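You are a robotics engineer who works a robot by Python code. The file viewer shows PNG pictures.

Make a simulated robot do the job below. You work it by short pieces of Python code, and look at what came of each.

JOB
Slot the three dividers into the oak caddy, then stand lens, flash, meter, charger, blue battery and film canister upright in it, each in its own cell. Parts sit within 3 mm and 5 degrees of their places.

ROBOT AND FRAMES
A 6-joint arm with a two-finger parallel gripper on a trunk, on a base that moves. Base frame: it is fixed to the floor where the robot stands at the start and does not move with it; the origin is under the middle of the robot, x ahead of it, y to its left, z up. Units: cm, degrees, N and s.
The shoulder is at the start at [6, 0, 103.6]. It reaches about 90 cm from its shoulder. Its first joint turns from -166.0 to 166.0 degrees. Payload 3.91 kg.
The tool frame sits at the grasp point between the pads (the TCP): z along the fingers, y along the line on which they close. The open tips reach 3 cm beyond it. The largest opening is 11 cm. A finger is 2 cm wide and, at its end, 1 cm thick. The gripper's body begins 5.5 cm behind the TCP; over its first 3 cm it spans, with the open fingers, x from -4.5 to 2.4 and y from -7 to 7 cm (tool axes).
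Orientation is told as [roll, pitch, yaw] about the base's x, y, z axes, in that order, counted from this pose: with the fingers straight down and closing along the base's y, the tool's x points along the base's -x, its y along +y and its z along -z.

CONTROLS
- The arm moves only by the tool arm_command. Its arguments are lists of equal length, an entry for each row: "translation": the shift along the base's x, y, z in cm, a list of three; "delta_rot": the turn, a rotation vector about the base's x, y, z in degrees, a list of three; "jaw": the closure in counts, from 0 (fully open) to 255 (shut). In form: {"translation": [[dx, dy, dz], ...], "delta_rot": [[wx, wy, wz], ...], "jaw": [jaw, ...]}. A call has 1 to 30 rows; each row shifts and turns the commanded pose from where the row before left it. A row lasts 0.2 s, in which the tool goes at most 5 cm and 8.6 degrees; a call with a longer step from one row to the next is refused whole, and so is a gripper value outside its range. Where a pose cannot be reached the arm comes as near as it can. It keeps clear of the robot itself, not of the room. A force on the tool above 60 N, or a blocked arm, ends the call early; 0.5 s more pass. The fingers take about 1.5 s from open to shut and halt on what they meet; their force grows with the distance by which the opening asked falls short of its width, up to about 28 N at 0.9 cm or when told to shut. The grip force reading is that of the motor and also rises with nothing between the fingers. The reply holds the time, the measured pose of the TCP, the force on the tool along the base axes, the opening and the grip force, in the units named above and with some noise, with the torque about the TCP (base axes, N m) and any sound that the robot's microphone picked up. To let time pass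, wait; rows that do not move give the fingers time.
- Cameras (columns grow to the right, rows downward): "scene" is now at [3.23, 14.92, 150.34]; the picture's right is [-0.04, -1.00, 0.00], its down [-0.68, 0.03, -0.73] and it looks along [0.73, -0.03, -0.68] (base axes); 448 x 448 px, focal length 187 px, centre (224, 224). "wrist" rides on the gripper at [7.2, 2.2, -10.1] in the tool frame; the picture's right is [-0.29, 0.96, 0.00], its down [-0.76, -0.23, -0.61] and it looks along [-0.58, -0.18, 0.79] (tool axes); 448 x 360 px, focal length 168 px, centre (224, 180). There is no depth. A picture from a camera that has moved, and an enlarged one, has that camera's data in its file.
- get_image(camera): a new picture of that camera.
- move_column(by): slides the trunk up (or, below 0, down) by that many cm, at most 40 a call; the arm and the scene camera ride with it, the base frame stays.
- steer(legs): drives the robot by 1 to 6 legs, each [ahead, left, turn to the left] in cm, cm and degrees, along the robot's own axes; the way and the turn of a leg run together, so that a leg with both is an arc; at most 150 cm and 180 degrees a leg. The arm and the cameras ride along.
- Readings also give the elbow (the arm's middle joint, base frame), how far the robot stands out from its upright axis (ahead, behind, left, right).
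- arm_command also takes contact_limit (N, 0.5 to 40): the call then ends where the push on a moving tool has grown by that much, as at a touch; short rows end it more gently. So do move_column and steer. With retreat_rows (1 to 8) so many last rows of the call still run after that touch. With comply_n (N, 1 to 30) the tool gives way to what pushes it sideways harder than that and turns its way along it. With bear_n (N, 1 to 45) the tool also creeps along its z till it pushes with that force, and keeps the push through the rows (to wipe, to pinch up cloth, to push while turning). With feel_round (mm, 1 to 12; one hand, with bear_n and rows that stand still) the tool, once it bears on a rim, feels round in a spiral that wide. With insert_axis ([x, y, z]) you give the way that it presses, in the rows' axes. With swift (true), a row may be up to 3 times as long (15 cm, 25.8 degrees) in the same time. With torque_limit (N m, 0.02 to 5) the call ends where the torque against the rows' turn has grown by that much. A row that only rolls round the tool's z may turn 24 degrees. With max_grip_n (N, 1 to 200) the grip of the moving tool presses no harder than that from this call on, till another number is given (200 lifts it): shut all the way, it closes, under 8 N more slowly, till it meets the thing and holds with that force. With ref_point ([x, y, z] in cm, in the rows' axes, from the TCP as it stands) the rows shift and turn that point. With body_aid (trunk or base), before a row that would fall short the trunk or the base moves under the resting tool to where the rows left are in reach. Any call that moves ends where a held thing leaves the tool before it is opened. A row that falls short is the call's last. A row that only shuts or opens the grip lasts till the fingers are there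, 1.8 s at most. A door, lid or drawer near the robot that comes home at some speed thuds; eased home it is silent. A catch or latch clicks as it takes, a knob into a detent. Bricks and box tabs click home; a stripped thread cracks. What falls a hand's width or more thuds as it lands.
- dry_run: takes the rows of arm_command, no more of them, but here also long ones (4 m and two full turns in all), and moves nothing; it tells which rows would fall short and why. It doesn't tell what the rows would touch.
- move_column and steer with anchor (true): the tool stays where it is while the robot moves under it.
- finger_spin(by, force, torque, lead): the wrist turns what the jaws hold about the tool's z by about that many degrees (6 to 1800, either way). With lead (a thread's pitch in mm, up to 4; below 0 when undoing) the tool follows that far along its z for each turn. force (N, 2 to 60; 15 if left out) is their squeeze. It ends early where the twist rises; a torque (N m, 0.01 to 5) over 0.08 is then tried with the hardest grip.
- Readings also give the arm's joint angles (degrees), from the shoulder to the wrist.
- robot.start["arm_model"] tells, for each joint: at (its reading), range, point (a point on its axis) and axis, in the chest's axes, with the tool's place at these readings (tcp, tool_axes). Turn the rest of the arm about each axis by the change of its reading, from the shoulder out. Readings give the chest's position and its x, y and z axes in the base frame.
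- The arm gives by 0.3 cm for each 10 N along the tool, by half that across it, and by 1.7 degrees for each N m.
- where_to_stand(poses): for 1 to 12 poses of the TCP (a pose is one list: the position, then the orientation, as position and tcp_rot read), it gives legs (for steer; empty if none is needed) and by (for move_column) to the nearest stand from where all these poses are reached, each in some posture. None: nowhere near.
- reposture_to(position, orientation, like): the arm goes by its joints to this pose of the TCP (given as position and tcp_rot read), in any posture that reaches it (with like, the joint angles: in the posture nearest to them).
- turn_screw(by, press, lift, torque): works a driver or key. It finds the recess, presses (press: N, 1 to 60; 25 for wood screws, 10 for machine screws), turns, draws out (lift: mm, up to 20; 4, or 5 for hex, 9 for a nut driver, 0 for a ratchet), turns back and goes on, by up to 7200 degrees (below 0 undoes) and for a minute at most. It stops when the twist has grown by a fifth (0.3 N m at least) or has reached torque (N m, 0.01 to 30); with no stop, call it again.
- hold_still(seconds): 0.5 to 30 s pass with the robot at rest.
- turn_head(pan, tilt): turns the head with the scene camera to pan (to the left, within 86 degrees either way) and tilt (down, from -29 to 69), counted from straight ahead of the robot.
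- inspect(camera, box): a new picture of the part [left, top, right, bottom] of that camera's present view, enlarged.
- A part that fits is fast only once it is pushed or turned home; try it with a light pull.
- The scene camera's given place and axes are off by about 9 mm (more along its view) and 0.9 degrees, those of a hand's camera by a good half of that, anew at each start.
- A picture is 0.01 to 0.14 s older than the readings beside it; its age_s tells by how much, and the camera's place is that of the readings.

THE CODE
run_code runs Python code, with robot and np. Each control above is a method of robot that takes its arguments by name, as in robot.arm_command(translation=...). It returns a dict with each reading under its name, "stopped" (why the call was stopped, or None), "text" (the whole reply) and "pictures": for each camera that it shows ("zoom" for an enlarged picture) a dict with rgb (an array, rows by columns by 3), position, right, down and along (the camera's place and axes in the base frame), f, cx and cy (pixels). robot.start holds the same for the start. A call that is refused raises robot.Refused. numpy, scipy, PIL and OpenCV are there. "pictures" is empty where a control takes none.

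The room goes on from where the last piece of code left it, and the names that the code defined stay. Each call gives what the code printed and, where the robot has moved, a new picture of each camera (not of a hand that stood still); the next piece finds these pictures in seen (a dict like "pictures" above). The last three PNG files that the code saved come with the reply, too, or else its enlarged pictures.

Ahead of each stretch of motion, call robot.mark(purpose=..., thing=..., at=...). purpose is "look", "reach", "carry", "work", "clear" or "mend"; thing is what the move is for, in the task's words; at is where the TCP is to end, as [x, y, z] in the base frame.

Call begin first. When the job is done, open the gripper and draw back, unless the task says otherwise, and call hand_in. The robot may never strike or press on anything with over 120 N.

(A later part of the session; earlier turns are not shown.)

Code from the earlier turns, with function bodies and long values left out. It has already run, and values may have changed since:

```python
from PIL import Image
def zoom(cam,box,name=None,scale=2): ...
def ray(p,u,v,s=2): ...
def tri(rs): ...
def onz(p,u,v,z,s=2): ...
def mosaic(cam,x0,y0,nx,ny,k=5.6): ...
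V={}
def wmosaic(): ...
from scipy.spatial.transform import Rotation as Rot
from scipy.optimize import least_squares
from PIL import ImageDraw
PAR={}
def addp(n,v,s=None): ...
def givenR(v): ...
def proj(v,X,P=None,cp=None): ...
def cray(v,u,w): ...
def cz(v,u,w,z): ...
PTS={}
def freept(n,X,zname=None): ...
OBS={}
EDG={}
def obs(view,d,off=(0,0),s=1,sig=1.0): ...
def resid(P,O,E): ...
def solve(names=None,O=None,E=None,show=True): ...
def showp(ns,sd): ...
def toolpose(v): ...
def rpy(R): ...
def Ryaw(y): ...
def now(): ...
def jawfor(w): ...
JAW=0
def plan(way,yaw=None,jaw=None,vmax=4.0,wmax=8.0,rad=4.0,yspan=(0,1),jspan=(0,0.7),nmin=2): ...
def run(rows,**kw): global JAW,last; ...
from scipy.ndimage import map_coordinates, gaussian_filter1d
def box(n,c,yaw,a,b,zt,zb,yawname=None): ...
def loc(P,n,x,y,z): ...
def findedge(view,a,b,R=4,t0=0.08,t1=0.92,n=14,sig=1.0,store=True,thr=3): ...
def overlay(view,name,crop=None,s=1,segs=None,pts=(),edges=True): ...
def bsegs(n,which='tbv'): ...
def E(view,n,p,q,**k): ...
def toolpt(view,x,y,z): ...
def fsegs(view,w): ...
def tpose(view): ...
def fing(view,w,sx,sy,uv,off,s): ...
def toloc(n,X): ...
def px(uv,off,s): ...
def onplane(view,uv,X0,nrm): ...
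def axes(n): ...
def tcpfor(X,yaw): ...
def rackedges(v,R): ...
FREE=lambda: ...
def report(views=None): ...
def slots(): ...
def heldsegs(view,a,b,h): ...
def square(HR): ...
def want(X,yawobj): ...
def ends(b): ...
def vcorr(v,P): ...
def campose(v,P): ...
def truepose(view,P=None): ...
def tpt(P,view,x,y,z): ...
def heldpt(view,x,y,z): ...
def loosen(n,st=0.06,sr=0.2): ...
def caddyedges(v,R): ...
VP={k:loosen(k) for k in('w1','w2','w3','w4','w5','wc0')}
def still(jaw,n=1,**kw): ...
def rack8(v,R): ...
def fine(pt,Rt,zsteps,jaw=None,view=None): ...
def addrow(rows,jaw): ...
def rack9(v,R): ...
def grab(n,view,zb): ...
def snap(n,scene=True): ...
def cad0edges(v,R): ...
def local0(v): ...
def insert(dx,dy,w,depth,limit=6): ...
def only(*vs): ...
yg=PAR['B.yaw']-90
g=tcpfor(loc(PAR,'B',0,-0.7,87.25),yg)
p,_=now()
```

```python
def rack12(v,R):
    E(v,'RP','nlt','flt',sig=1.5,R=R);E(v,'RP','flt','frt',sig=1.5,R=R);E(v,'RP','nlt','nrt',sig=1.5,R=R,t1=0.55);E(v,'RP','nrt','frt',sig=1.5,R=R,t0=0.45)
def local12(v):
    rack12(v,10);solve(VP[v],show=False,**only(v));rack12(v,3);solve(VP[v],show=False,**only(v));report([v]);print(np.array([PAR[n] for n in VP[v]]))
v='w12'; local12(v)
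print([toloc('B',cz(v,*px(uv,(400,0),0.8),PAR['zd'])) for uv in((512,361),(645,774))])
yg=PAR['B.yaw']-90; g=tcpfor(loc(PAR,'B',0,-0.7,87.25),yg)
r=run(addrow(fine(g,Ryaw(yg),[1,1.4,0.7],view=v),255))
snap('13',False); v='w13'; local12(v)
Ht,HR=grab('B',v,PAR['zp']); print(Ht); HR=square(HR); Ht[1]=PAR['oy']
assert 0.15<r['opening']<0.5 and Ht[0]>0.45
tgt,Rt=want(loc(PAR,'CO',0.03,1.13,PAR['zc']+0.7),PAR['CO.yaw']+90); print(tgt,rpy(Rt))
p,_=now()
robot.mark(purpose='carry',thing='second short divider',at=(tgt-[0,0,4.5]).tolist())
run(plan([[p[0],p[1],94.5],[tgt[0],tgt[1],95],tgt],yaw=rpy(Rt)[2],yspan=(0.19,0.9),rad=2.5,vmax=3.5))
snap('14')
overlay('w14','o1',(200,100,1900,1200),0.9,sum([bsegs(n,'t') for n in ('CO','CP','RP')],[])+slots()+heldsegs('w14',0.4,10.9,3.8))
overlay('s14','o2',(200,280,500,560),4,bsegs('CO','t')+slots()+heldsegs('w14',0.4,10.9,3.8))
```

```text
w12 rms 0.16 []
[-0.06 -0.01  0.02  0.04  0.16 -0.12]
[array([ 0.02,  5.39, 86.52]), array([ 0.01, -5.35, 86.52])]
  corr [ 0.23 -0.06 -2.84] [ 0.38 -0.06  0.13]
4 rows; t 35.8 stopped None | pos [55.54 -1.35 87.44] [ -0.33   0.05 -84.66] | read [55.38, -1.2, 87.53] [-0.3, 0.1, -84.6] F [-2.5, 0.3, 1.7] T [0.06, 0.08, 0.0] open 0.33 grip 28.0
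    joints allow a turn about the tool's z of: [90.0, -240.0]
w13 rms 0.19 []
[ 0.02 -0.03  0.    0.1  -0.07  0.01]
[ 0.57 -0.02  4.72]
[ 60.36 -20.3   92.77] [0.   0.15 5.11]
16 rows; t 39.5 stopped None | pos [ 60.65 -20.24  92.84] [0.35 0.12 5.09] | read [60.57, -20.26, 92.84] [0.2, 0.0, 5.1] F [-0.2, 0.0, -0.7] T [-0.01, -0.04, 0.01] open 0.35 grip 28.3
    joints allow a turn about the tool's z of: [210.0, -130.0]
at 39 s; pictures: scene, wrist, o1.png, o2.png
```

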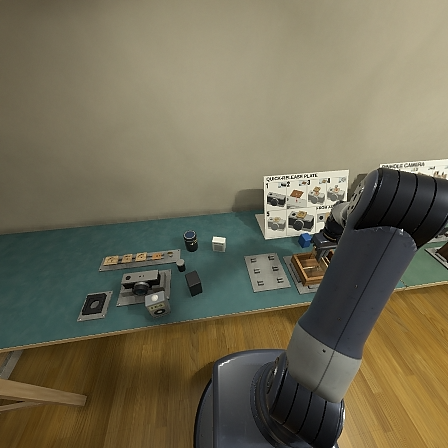

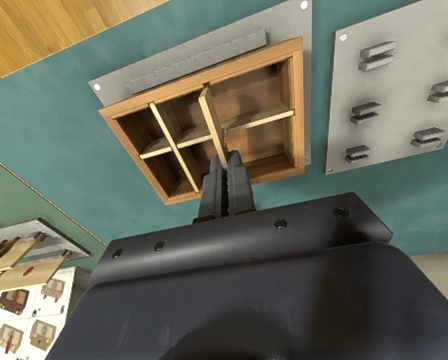

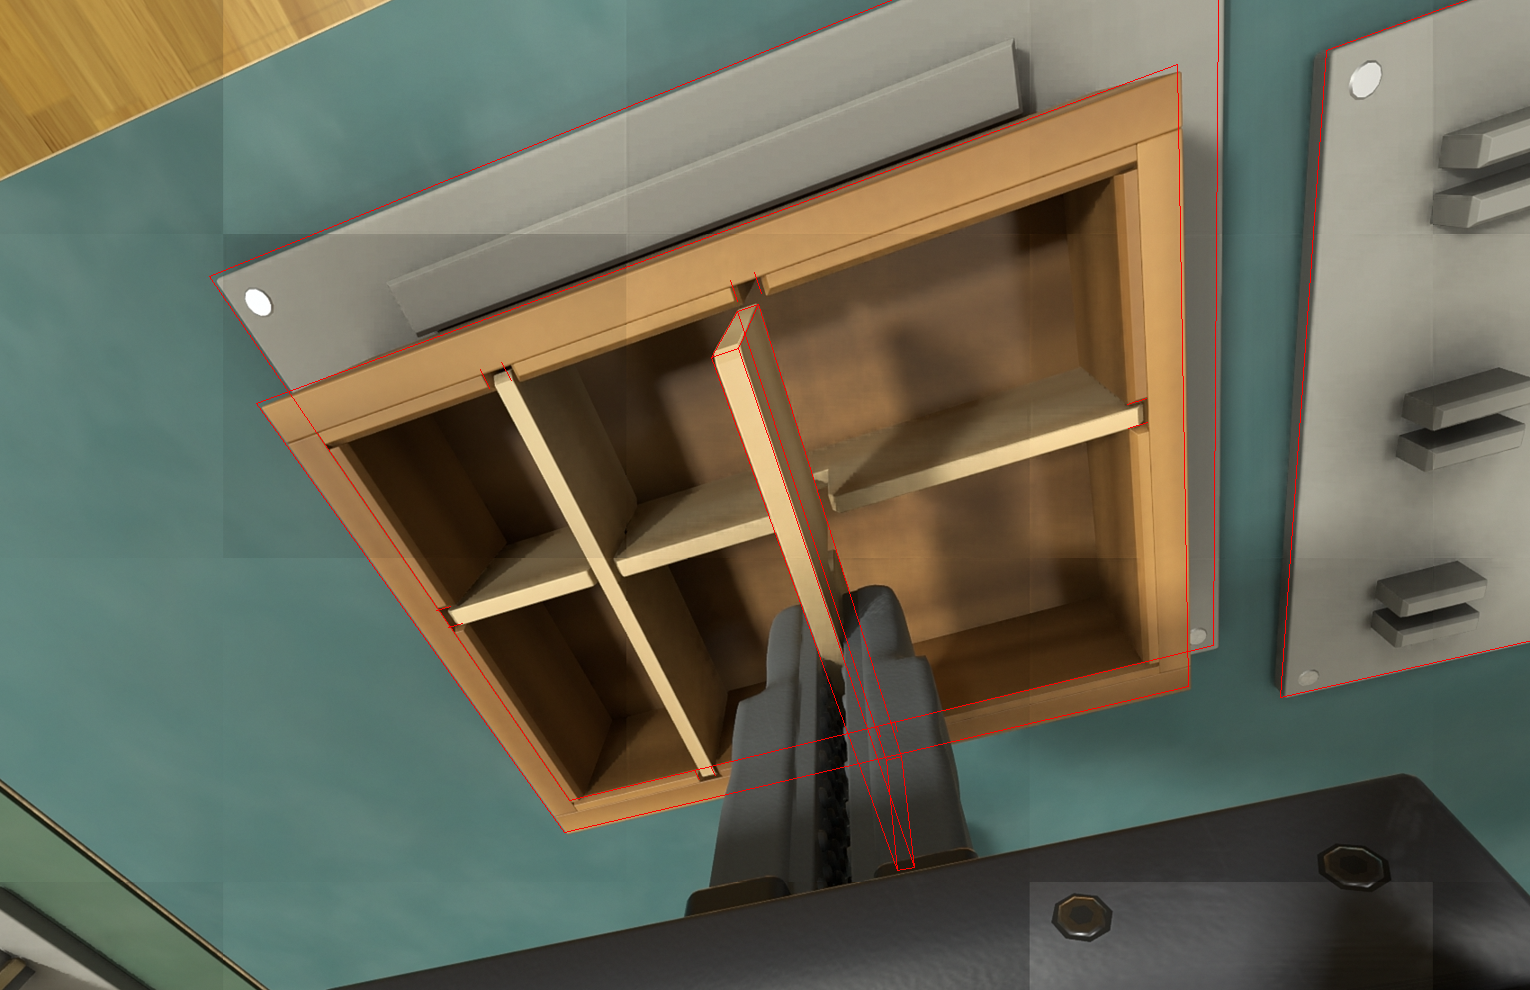

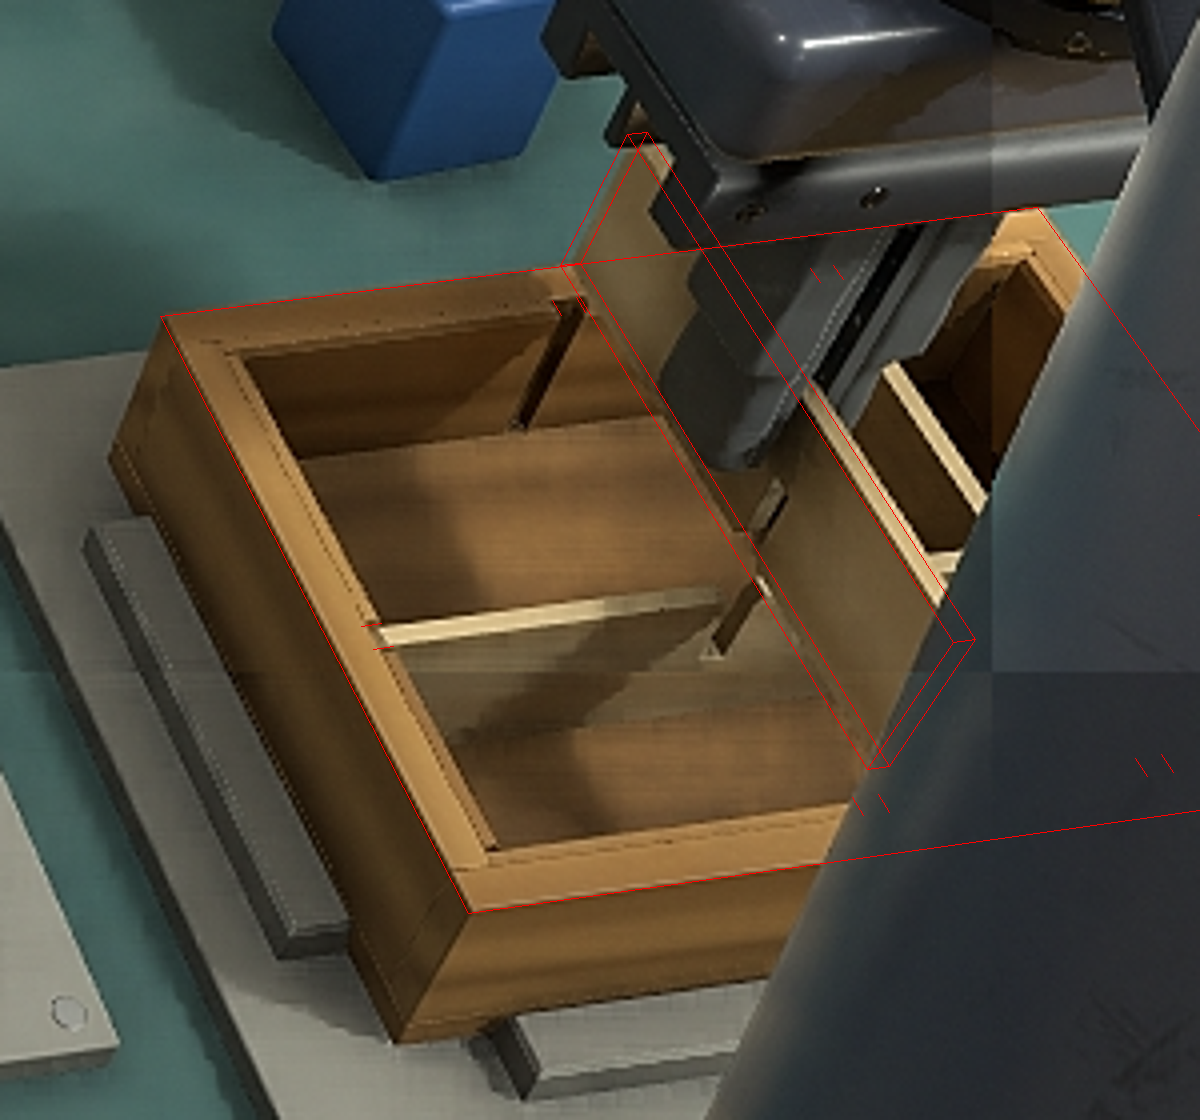

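```python
COP=['CO.x','CO.y','CO.yaw']
for n,s in zip(COP,(0.08,0.08,0.3)): addp(n,PAR[n],s)
v='w14'
def e14(v,R):
    E(v,'CO','nrt','frt',sig=1.5,R=R);E(v,'CO','nlt','flt',sig=1.5,R=R);E(v,'CO','flt','frt',t0=[(0.03,0.3),(0.8,0.97)],sig=1.5,R=R)
    E(v,'CP','nlt','nrt',sig=1.5,R=R);E(v,'CP','nrt','frt',sig=1.5,R=R,t0=0.02,t1=0.17);E(v,'RP','flt','frt',sig=1.5,R=R);E(v,'RP','nlt','nrt',sig=1.5,R=R)
obs(v,dict(snr=(258,302),rnr=(1365,79),sfl=(1197,636)),(200,100),0.9)
e14(v,9); solve(VP[v]+COP,**only(v)); e14(v,3); E(v,'CO','nlt','nrt',sig=1.5,R=3); sd=solve(VP[v]+COP,**only(v)); report([v]); showp(VP[v]+COP,sd)
for y in(5.45,-5.45): print(toloc('CO',heldpt(v,0,y,0)))
print(truepose(v)[0],rpy(truepose(v)[1]))
rows=fine(*want(loc(PAR,'CO',0,1.18,PAR['zc']+0.3),PAR['CO.yaw']+90),[1],view=v)
overlay('w14','o1',(880,280,1260,780),2.5,slots()+heldsegs('w14',0.4,10.9,3.8))
overlay('s14','o2',(320,300,460,490),6,slots()+heldsegs('w14',0.4,10.9,3.8))
```

```text
rms 0.425
rms 0.283
w14 rms 0.24 [(('sfl',), [-1.4, 1.2])]
w14_dx=-0.060±0.026, w14_dy=-0.077±0.024, w14_dz=-0.008±0.007, w14_wx=-0.036±0.050, w14_wy=-0.051±0.072, w14_wz=-0.079±0.026, CO.x=59.888±0.009, CO.y=-21.508±0.012, CO.yaw=5.011±0.056
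[-5.21  1.16 88.1 ]
[ 5.69  1.16 88.12]
[ 60.6  -20.33  92.83] [0.31 0.07 5.01]
  corr [-0.23  0.03 -0.46] [-0.32  0.05  0.01]
at 39 s; pictures: o1.png, o2.png
```

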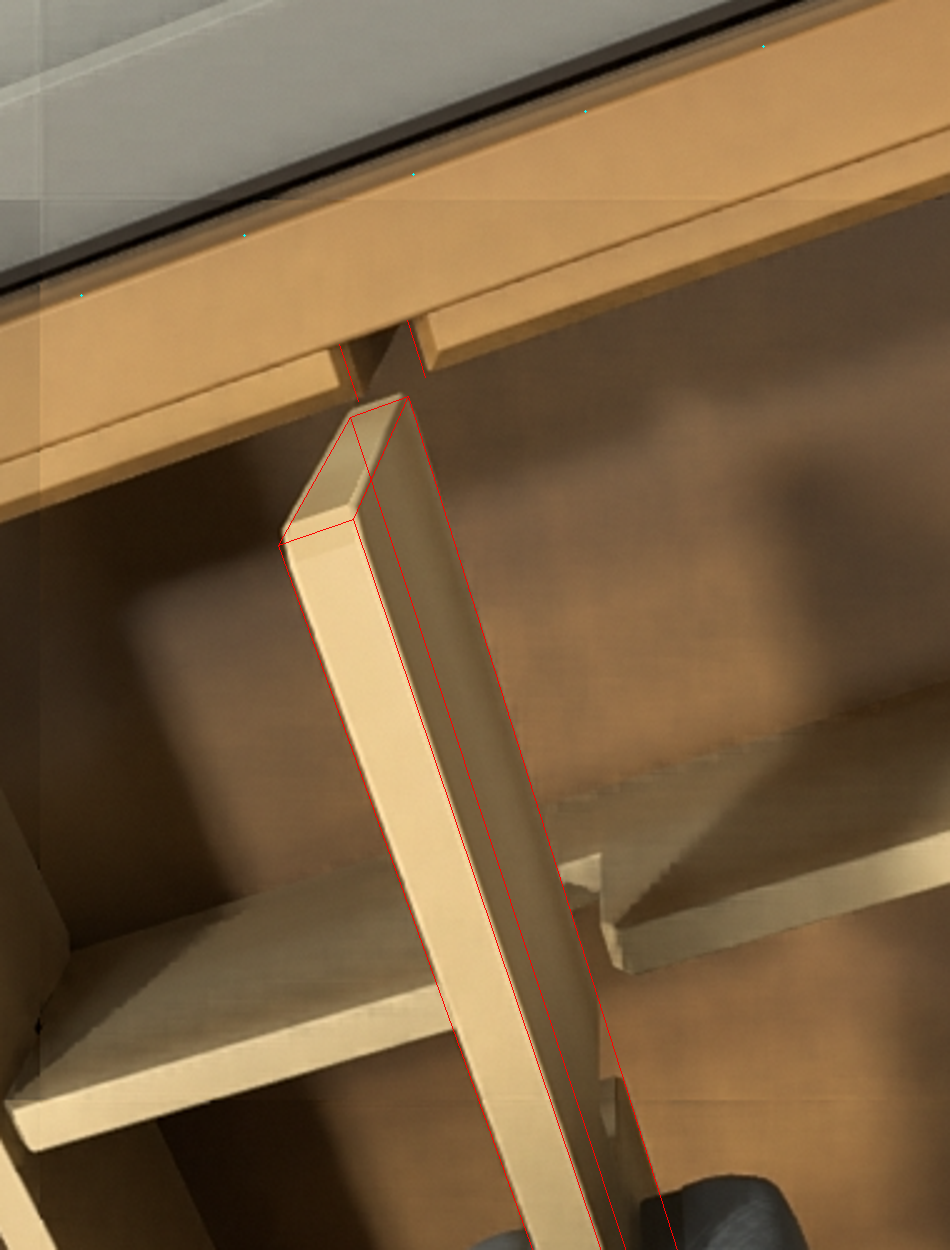

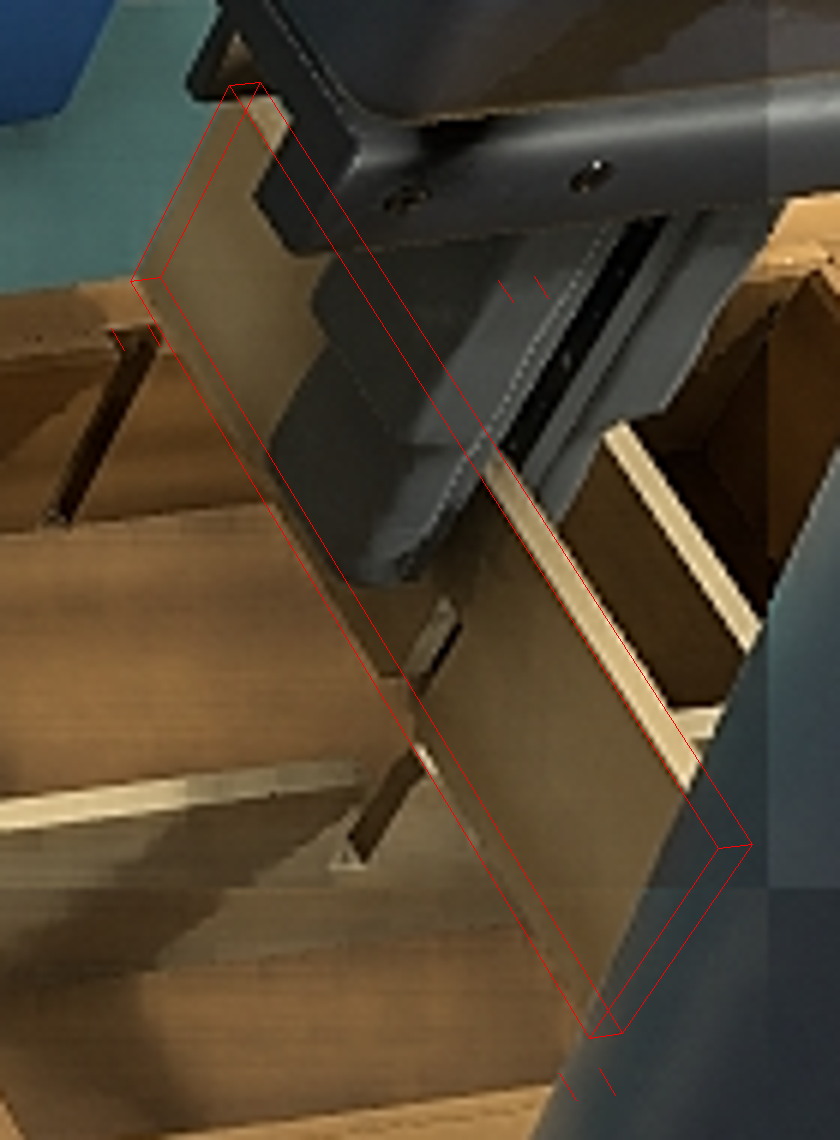

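```python
run(rows,contact_limit=5)
def local14(v):
    e14(v,10); solve(VP[v],show=False,**only(v)); e14(v,3); E(v,'CO','nlt','nrt',sig=1.5,R=3); solve(VP[v]+COP,show=False,**only(v)); report([v]); print(np.array([PAR[n] for n in VP[v]+COP]))
snap('15',False); v='w15'; local14(v)
e=np.array([toloc('CO',heldpt(v,0,y,0)) for y in(5.45,-5.45)]); print(e); c=e.mean(0)
if abs(c[0])<0.15 and np.abs(e[:,1]-1.18).max()<0.15:
    yw=-np.degrees((e[1,1]-e[0,1])/10.9)
    insert(-c[0],1.18-c[1],[0,0,yw],c[2]-83.5+0.2)
    snap('16'); v='w16'; local14(v)
    print(np.array([toloc('CO',heldpt(v,0,y,0)) for y in(5.45,-5.45)]))
    overlay('w16','o1',(200,0,2000,1200),0.7)
    overlay('s16','o2',(200,300,500,560),4)
```

```text
1 rows; t 40.1 stopped None | pos [ 60.32 -20.27  92.51] [0.37 0.05 4.99] | read [60.32, -20.23, 92.41] [0.2, 0.0, 5.0] F [-0.2, -0.5, -0.1] T [0.02, 0.02, 0.0] open 0.35 grip 27.7
    joints allow a turn about the tool's z of: [210.0, -130.0]
w15 rms 0.11 []
[  0.04  -0.06  -0.11  -0.03  -0.05  -0.03  59.88 -21.5    5.02]
[[-5.43  1.17 87.66]
 [ 5.47  1.15 87.69]]
13 rows; t 43.5 stopped stopped in row 13: the force on the tool changed by as much as was asked; the commanded pose now lies on the row's line, as far along as the tool got | pos [ 60.31 -20.37  88.34] [-0.03  0.06  5.12] | read [60.27, -20.14, 88.21] [-0.1, 0.0, 5.1] F [-1.3, 0.9, 0.7] T [0.02, -0.09, 0.0] open 0.35 grip 27.6
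    joints allow a turn about the tool's z of: [210.0, -130.0]
    stopped in row 13: the force on the tool changed by as much as was asked; the commanded pose now lies on the row's line, as far along as the tool got
w16 rms 0.11 []
[  0.08   0.05  -0.12  -0.     0.04  -0.1   59.85 -21.52   5.1 ]
[[-5.4   1.17 83.49]
 [ 5.5   1.15 83.5 ]]
at 44 s; pictures: scene, wrist, o1.png, o2.png
```

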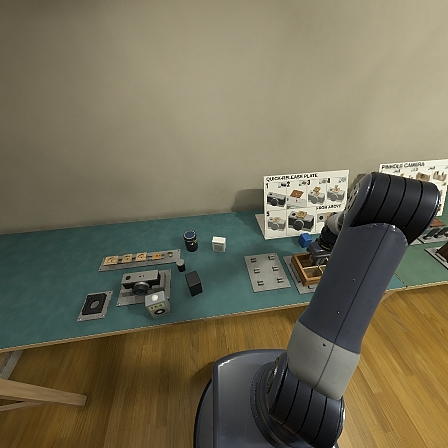

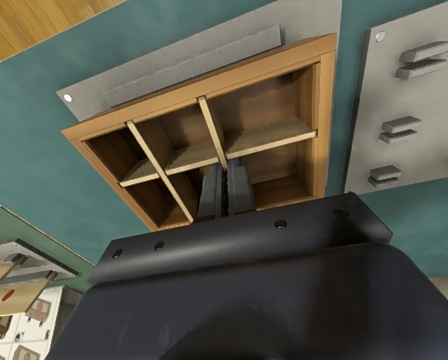

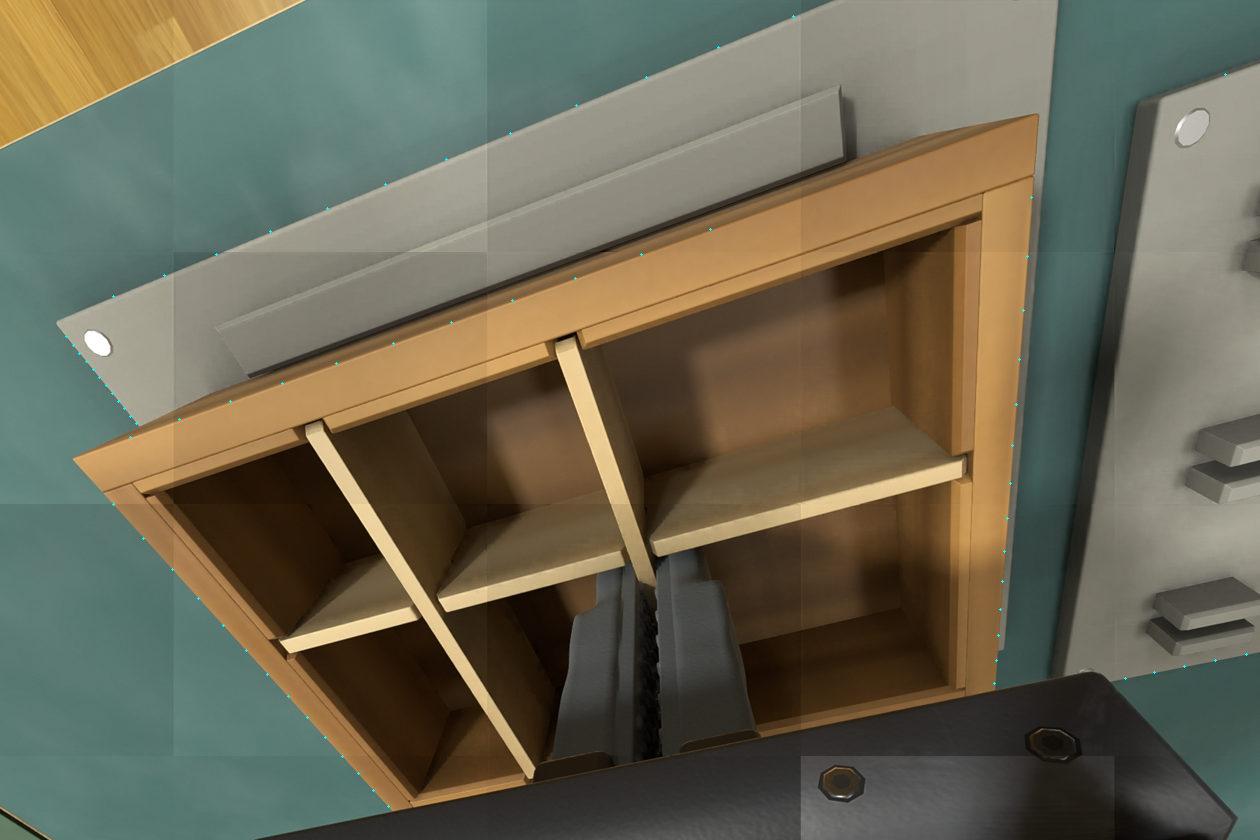

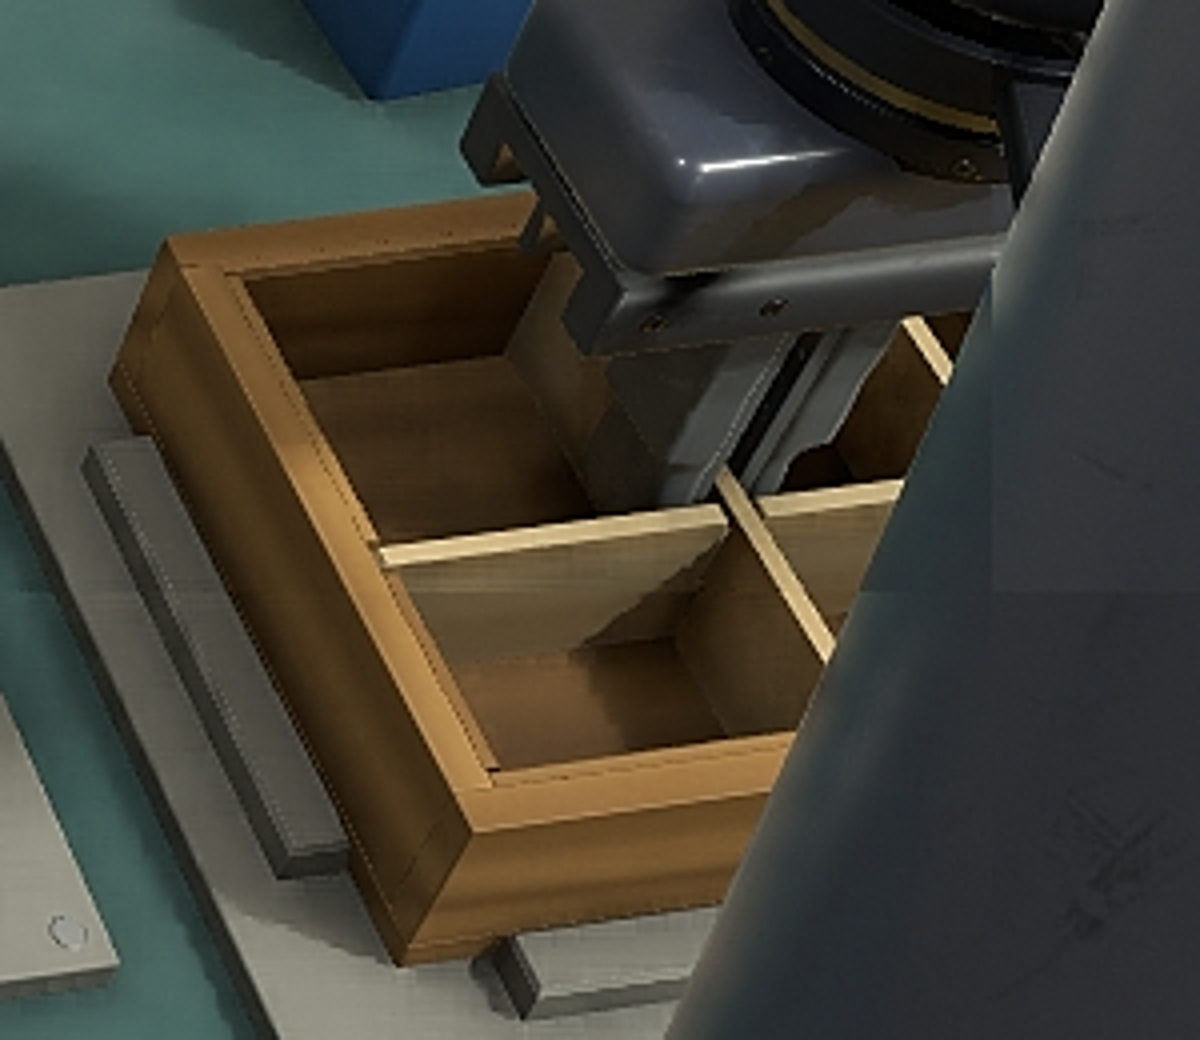

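```python
PAR['ztab']=PAR['zp']-0.6
for v in('s0','s1'): E(v,'RP','nlb','nrb',R=2,sig=1.5);E(v,'CP','nlb','nrb',R=2,sig=1.5)
E('w16','RP','nrb','frb',R=5,sig=1.5);E('w14','RP','nrb','frb',R=4,sig=1.5)
sd=solve(['ztab']); showp(['ztab','zp','zc'],sd)
overlay('s1','o1',(690,430,1010,700),4,edges=False)
overlay('s1','o2',(510,650,880,960),4,edges=False)
overlay('w5','o3',(300,650,720,1000),2.5,edges=False)
```

```text
rms 0.345
ztab=82.031±0.010, zp=82.718±0.000, zc=87.349±0.000
at 44 s; pictures: o1.png, o2.png, o3.png
```

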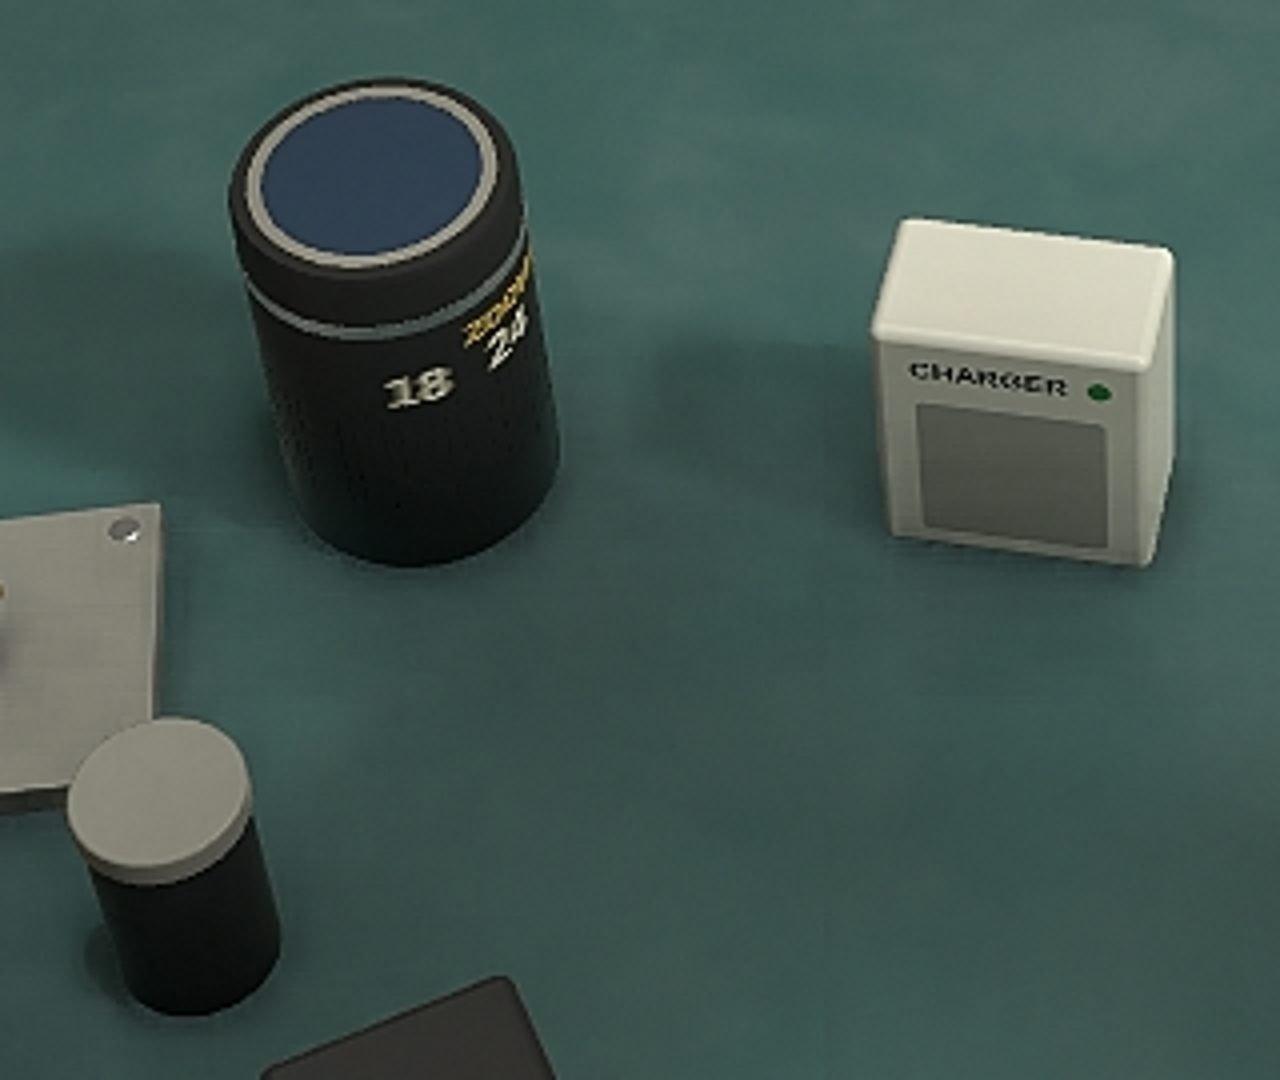

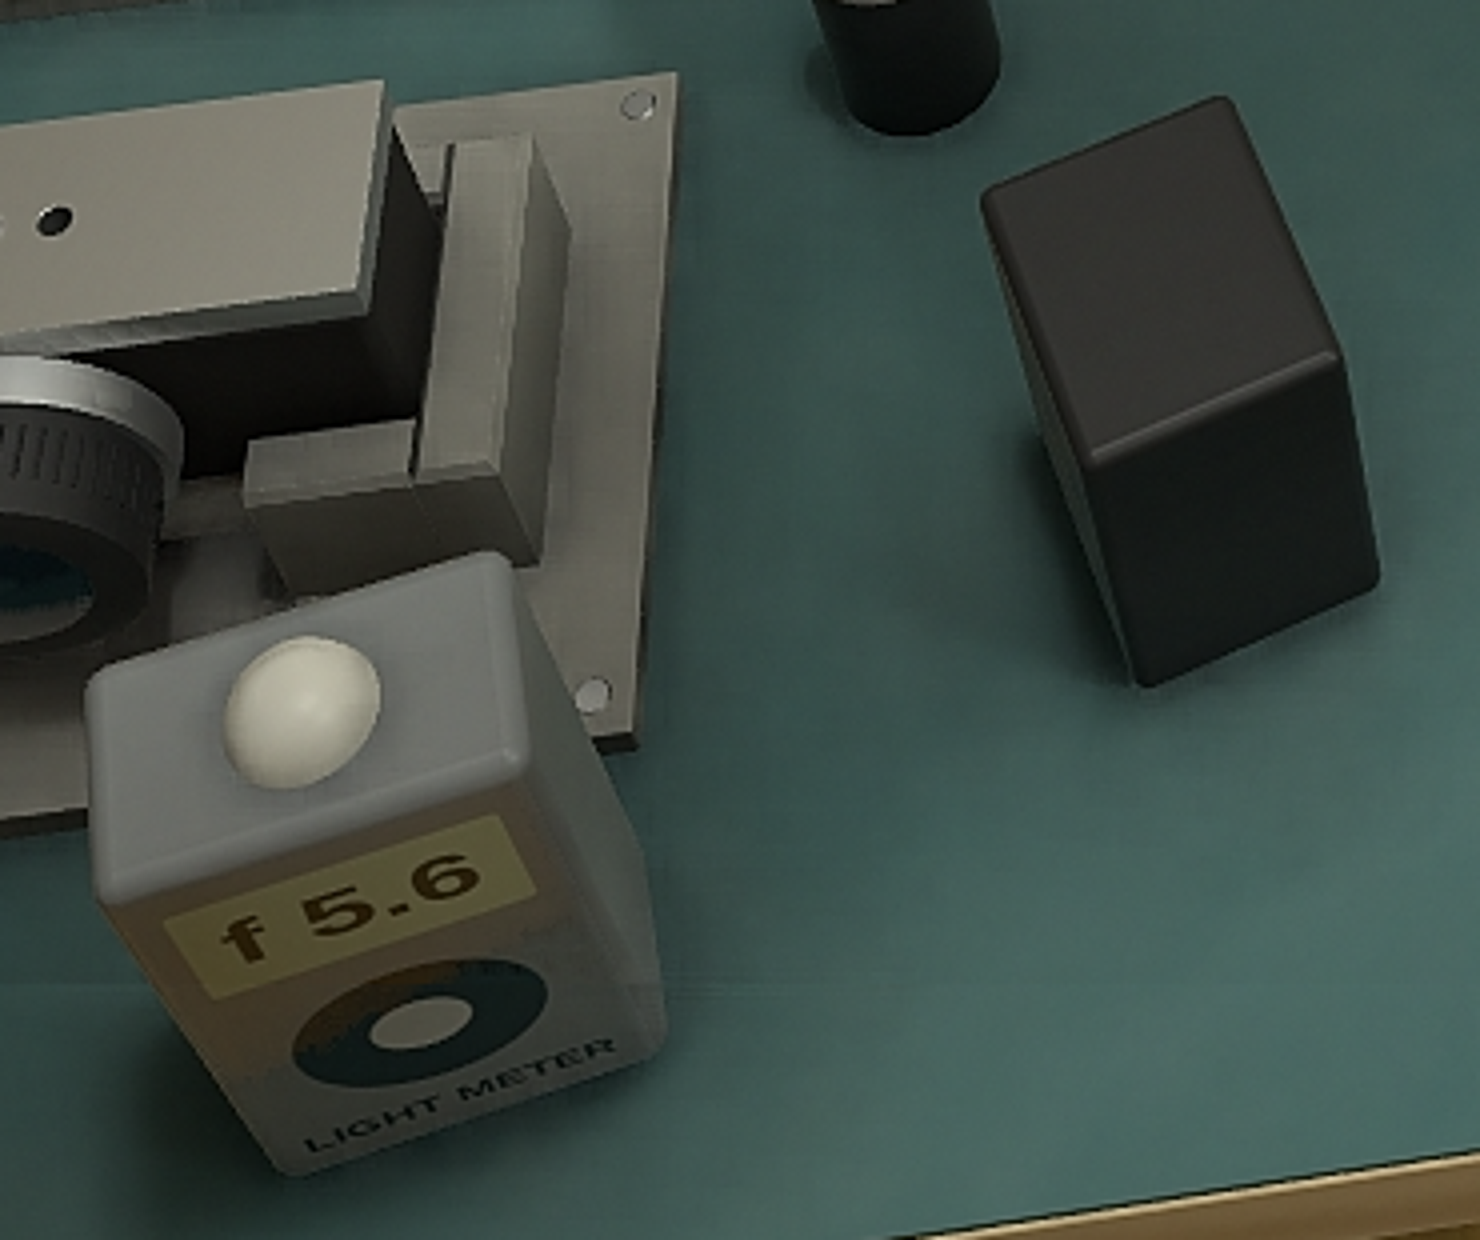

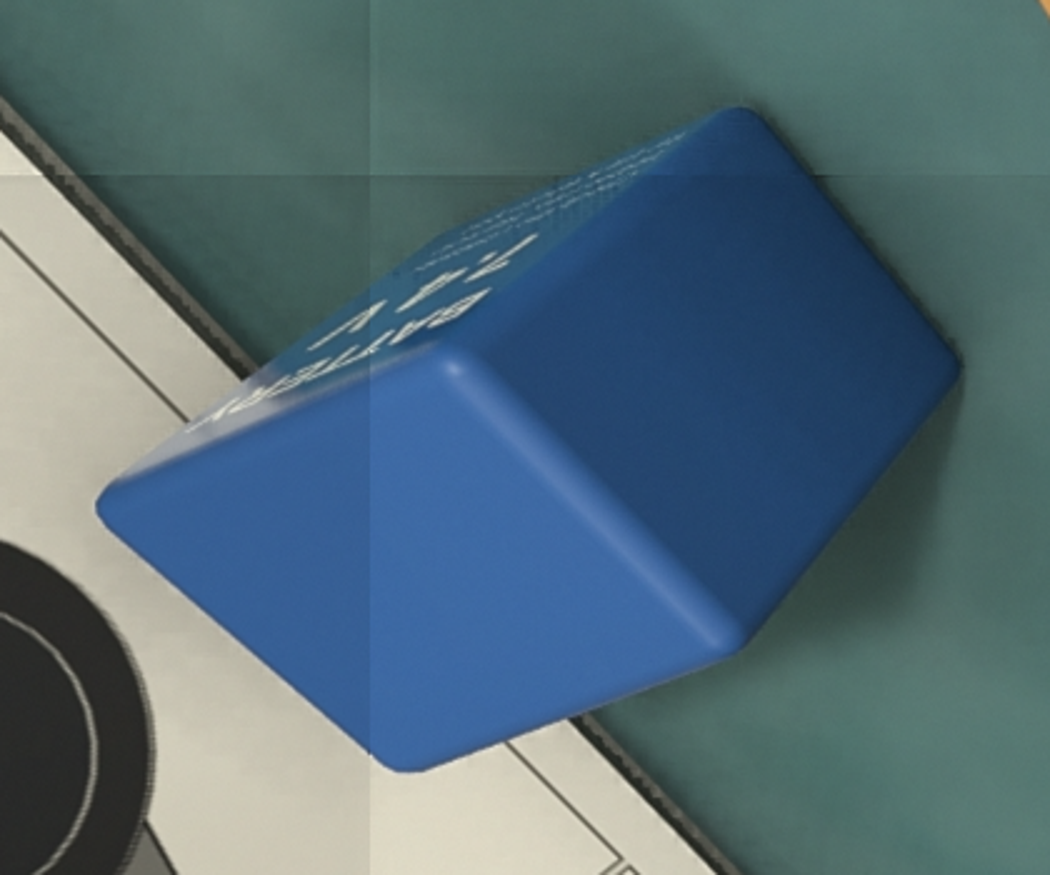

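```python
from scipy.spatial import ConvexHull
ZT=82.05
OB={}
def initbox(n,view,cl,off,s,r):
    def f(x):
        t=np.radians(x[2]);c,s_=np.cos(t),np.sin(t);out=[]
        for k,uv in cl.items():
            lx=(-1 if k[0]=='n' else 1)*x[3]/2; ly=(1 if k[1]=='l' else -1)*x[4]/2
            out.append(proj(view,[x[0]+c*lx-s_*ly,x[1]+s_*lx+c*ly,ZT+(x[5] if k[2]=='t' else 0)])-px(uv,off,s))
        return np.concatenate(out)
    c=cz(view,*px(list(cl.values())[0],off,s),88)
    x=least_squares(f,[c[0],c[1],0,4,4,6]).x
    OB[n]=dict(kind='box',x=x[0],y=x[1],yaw=x[2],a=x[3]+r*0.6,b=x[4]+r*0.6,h=x[5],r=r,z=ZT,rx=0.,ry=0.)
initbox('charger','s1',dict(flt=(902,216),frt=(1176,250),nlt=(869,333),nrt=(1146,368),nlb=(890,535),nrb=(1150,570)),(690,430),4,0.2)
initbox('flash','s1',dict(flt=(977,192),frt=(1230,92),nlt=(1092,468),nrt=(1343,360),nlb=(1140,692),nrb=(1384,584)),(510,650),4,0.2)
initbox('meter','s1',dict(flt=(84,672),frt=(505,545),nlt=(100,903),nrt=(525,768),nlb=(285,1182),nrb=(665,1055)),(510,650),4,0.3)
initbox('battery','w5',dict(frt=(90,500),nrt=(448,345),flt=(398,780),nlt=(745,652),nrb=(745,100),nlb=(968,365)),(300,650),2.5,0.2)
def initcyl(n,view,top,bot,R,off,s,r):
    b=cz(view,*px(bot,off,s),ZT); o=np.array(V[view]['position'])
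    c=b+np.array([1,0,0])*R
    oo,d=cray(view,*px(top,off,s)); t=(c[0]-oo[0])/d[0]; X=oo+d*t
    OB[n]=dict(kind='cyl',x=X[0],y=X[1],yaw=0.,a=2*R,b=2*R,h=X[2]-ZT,r=r,z=ZT,rx=0.,ry=0.)
initcyl('lens','s1',(371,176),(412,566),2.7,(690,430),4,0.2)
initcyl('can','s1',(158,792),(190,1015),1.45,(690,430),4,0.05)
def oR(o): return Rot.from_euler('xyz',[o['rx'],o['ry'],0],degrees=True).as_matrix()@Rot.from_euler('z',o['yaw'],degrees=True).as_matrix()
_D=np.random.RandomState(0).randn(3000,3);_D/=np.linalg.norm(_D,axis=1)[:,None]
def supp(o,N):
    R=oR(o); n=N@R; r=o['r']
    if o['kind']=='box': q=np.sign(n)*(np.array([o['a'],o['b'],o['h']])/2-r)
    else:
        m=np.linalg.norm(n[:,:2],axis=1)[:,None]+1e-9; q=np.c_[n[:,:2]/m*(o['a']/2-r),np.sign(n[:,2])*(o['h']/2-r)]
    return (q+r*n+[0,0,o['h']/2])@R.T+[o['x'],o['y'],o['z']]
def outline(o,view,n=90):
    q=proj(view,supp(o,_D)); H=q[ConvexHull(q).vertices]; H=np.r_[H,H[:1]]
    s=np.r_[0,np.cumsum(np.linalg.norm(np.diff(H,axis=0),axis=1))]; u=(np.arange(n)+0.5)/n*s[-1]
    at=lambda u:np.stack([np.interp(u%s[-1],s,H[:,k]) for k in(0,1)],1)
    t=at(u+1)-at(u-1); t/=np.linalg.norm(t,axis=1)[:,None]
    return at(u),t,H
def silpts(o,view,R,keep=None,thr=2):
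    img=V[view]['rgb']; C,T,_=outline(o,view); ss=np.arange(-R-3,R+3.01,0.25); out=[]
    for c,t in zip(C,T):
        if not(8<c[0]<img.shape[1]-8 and 8<c[1]<img.shape[0]-8) or (keep and not keep(c)): continue
        nn=np.array([t[1],-t[0]]); G=c[None,None]+ss[:,None,None]*nn+np.arange(-2,3)[None,:,None]*t
        pr=np.stack([map_coordinates(img[...,k],[G[...,1]-0.5,G[...,0]-0.5],order=1,output=float,mode='nearest').mean(1) for k in range(3)],1)
        g=np.linalg.norm(gaussian_filter1d(pr,3,axis=0,order=1),axis=1)*4; i=np.argmax(g*(np.abs(ss)<=R))
        if g[i]<thr or g[i]<g[i-1] or g[i]<g[i+1]: continue
        out.append((c+nn*ss[i],t,nn))
    return out
SIL={}
def fitobj(n,views,keys,Rs=(5,3,2.5),keep={},prior={}):
    o=OB[n]; o0=dict(o)
    for R in Rs:
        Ns=[];Os=[];Ws=[]
        for v in views:
            SIL[(n,v)]=sp=silpts(o,v,R,keep.get(v))
            for c,t,nn in sp:
                oo,d1=cray(v,*c);_,d2=cray(v,*(c+t));_,d3=cray(v,*(c+nn)); N=np.cross(d1,d2);N/=np.linalg.norm(N);N*=np.sign(N@d3)
                Ns.append(N);Os.append(oo);Ws.append(1/((N@d3)*np.linalg.norm(np.array([o['x'],o['y'],o['z']+o['h']/2])-oo)))
        Ns,Os,Ws=map(np.array,(Ns,Os,Ws))
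        def f(x):
            q=dict(o);q.update(zip(keys,x)); return np.r_[((supp(q,Ns)-Os)*Ns).sum(1)*Ws,[(q[k]-o0[k])/s for k,s in prior.items()]]
        s=least_squares(f,[o[k] for k in keys],loss='soft_l1',f_scale=0.7); o.update(zip(keys,map(float,s.x)))
    print(n,{k:round(float(o[k]),2) for k in('x','y','z','yaw','a','b','h','r','rx','ry')},'n',len(Ns),'med',np.median(np.abs(s.fun)).round(2))
def oshow(view,name,crop,s,ns,segs=None):
    overlay(view,name,crop,s,segs,edges=False); im=Image.open(name+'.png'); d=ImageDraw.Draw(im); T=lambda q:tuple((np.array(q)-crop[:2])*s-0.5)
    for n in ns:
        d.line([T(q) for q in outline(OB[n],view)[2]],fill=(255,0,0))
        for c,_,_ in SIL.get((n,view),[]): u,w=T(c); d.ellipse([u-1.5,w-1.5,u+1.5,w+1.5],fill=(0,255,255))
    im.save(name+'.png')
BK=['x','y','yaw','a','b','h']
fitobj('charger',['s0','s1','w1'],BK);fitobj('flash',['s0','s1'],BK);fitobj('meter',['s0','s1'],BK);fitobj('battery',['s0','s1','w1','w5'],BK+['r'])
fitobj('lens',['s0','s1'],['x','y','a','h']);fitobj('can',['s0','s1'],['x','y','a','h'])
oshow('s1','o1',(510,430,1010,960),2.4,['charger','flash','meter','lens','can'])
```

```text
charger {'x': 74.31, 'y': 18.97, 'z': 82.05, 'yaw': -11.35, 'a': 3.17, 'b': 5.59, 'h': 6.56, 'r': 0.2, 'rx': 0.0, 'ry': 0.0} n 270 med 0.26
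flash {'x': 54.87, 'y': 29.23, 'z': 82.05, 'yaw': 22.57, 'a': 5.65, 'b': 4.48, 'h': 7.71, 'r': 0.2, 'rx': 0.0, 'ry': 0.0} n 180 med 0.16
meter {'x': 46.86, 'y': 40.66, 'z': 82.05, 'yaw': 16.7, 'a': 3.73, 'b': 6.03, 'h': 10.2, 'r': 0.3, 'rx': 0.0, 'ry': 0.0} n 179 med 0.3
battery {'x': 74.84, 'y': -21.57, 'z': 82.05, 'yaw': 9.37, 'a': 4.43, 'b': 3.59, 'h': 5.46, 'r': 0.15, 'rx': 0.0, 'ry': 0.0} n 352 med 0.31
lens {'x': 75.85, 'y': 31.77, 'z': 82.05, 'yaw': 0.0, 'a': 5.62, 'b': 5.4, 'h': 8.72, 'r': 0.2, 'rx': 0.0, 'ry': 0.0} n 175 med 0.33
can {'x': 64.18, 'y': 35.27, 'z': 82.05, 'yaw': 0.0, 'a': 3.07, 'b': 2.9, 'h': 5.21, 'r': 0.05, 'rx': 0.0, 'ry': 0.0} n 179 med 0.26
at 44 s; pictures: o1.png
```

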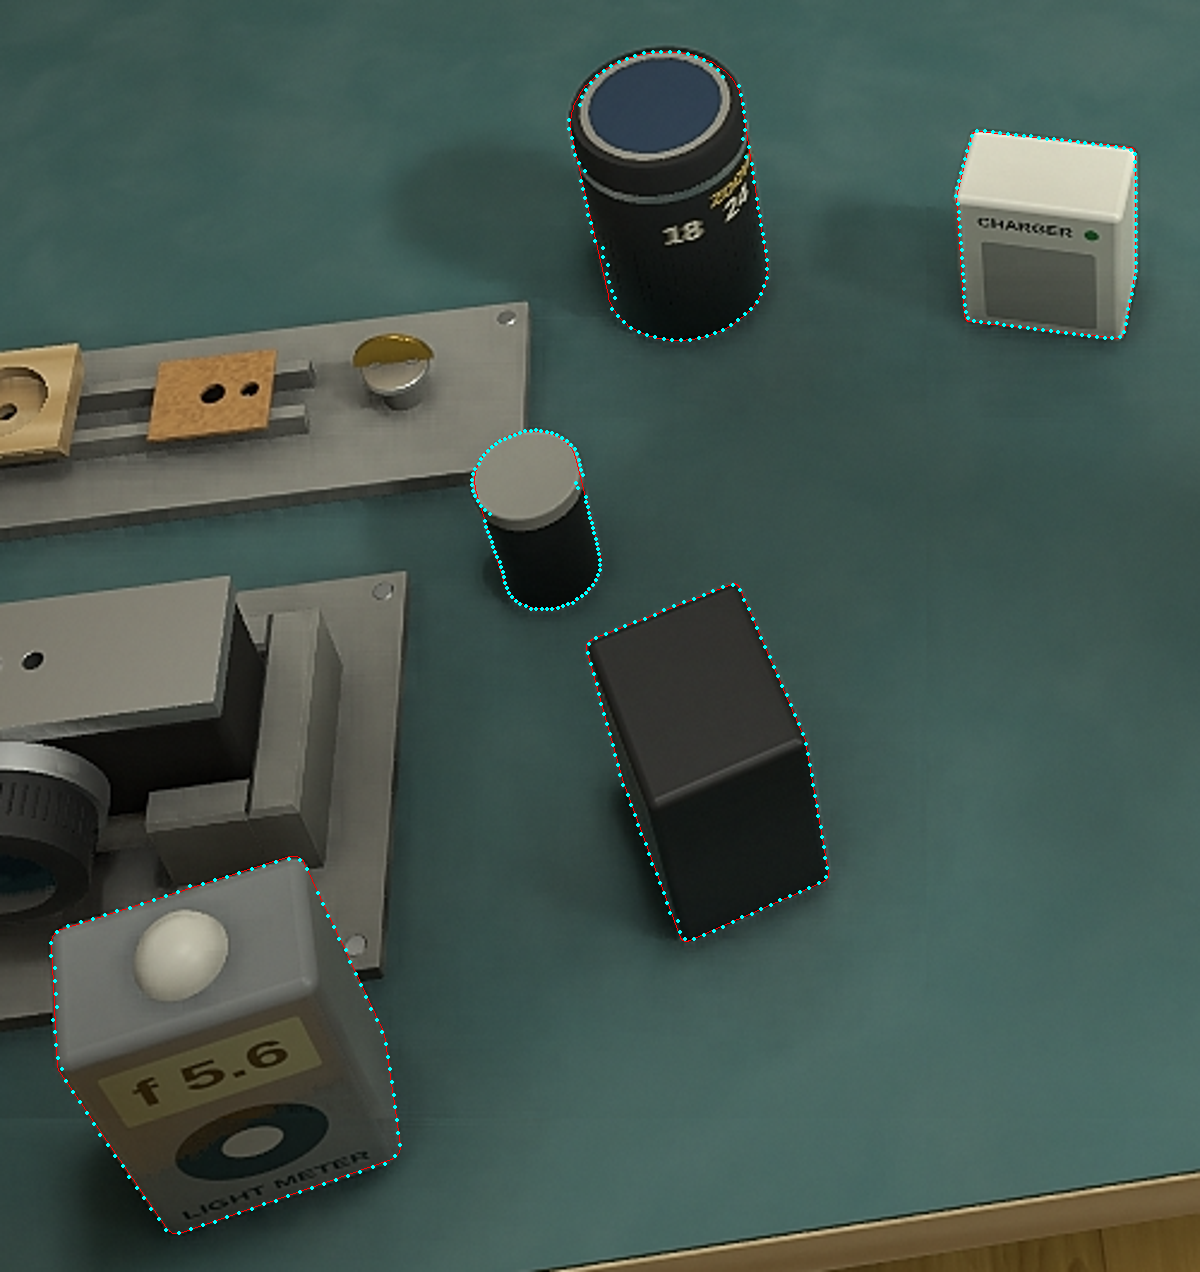

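```python
def fgrid(view,w,sy,x):
    S=[]
    for t in(0,0.5,1,1.5,2): S.append((tpt(PAR,view,x,sy*(w/2+t),3),tpt(PAR,view,x,sy*(w/2+t),-3)))
    for z in range(-3,4): S.append((tpt(PAR,view,x,sy*w/2,z),tpt(PAR,view,x,sy*(w/2+2),z)))
    return S
overlay('w8','o1',(1150,690,1480,1090),3,fgrid('w8',2.42,1,1),edges=False)
overlay('s1','o2',(1580,410,1760,630),5,fgrid('w1',11,1,1)+fgrid('w1',11,1,-1)[:5],edges=False)
overlay('s1','o3',(1580,410,1760,630),5,edges=False)
```

```text
at 44 s; pictures: o1.png, o2.png, o3.png
```

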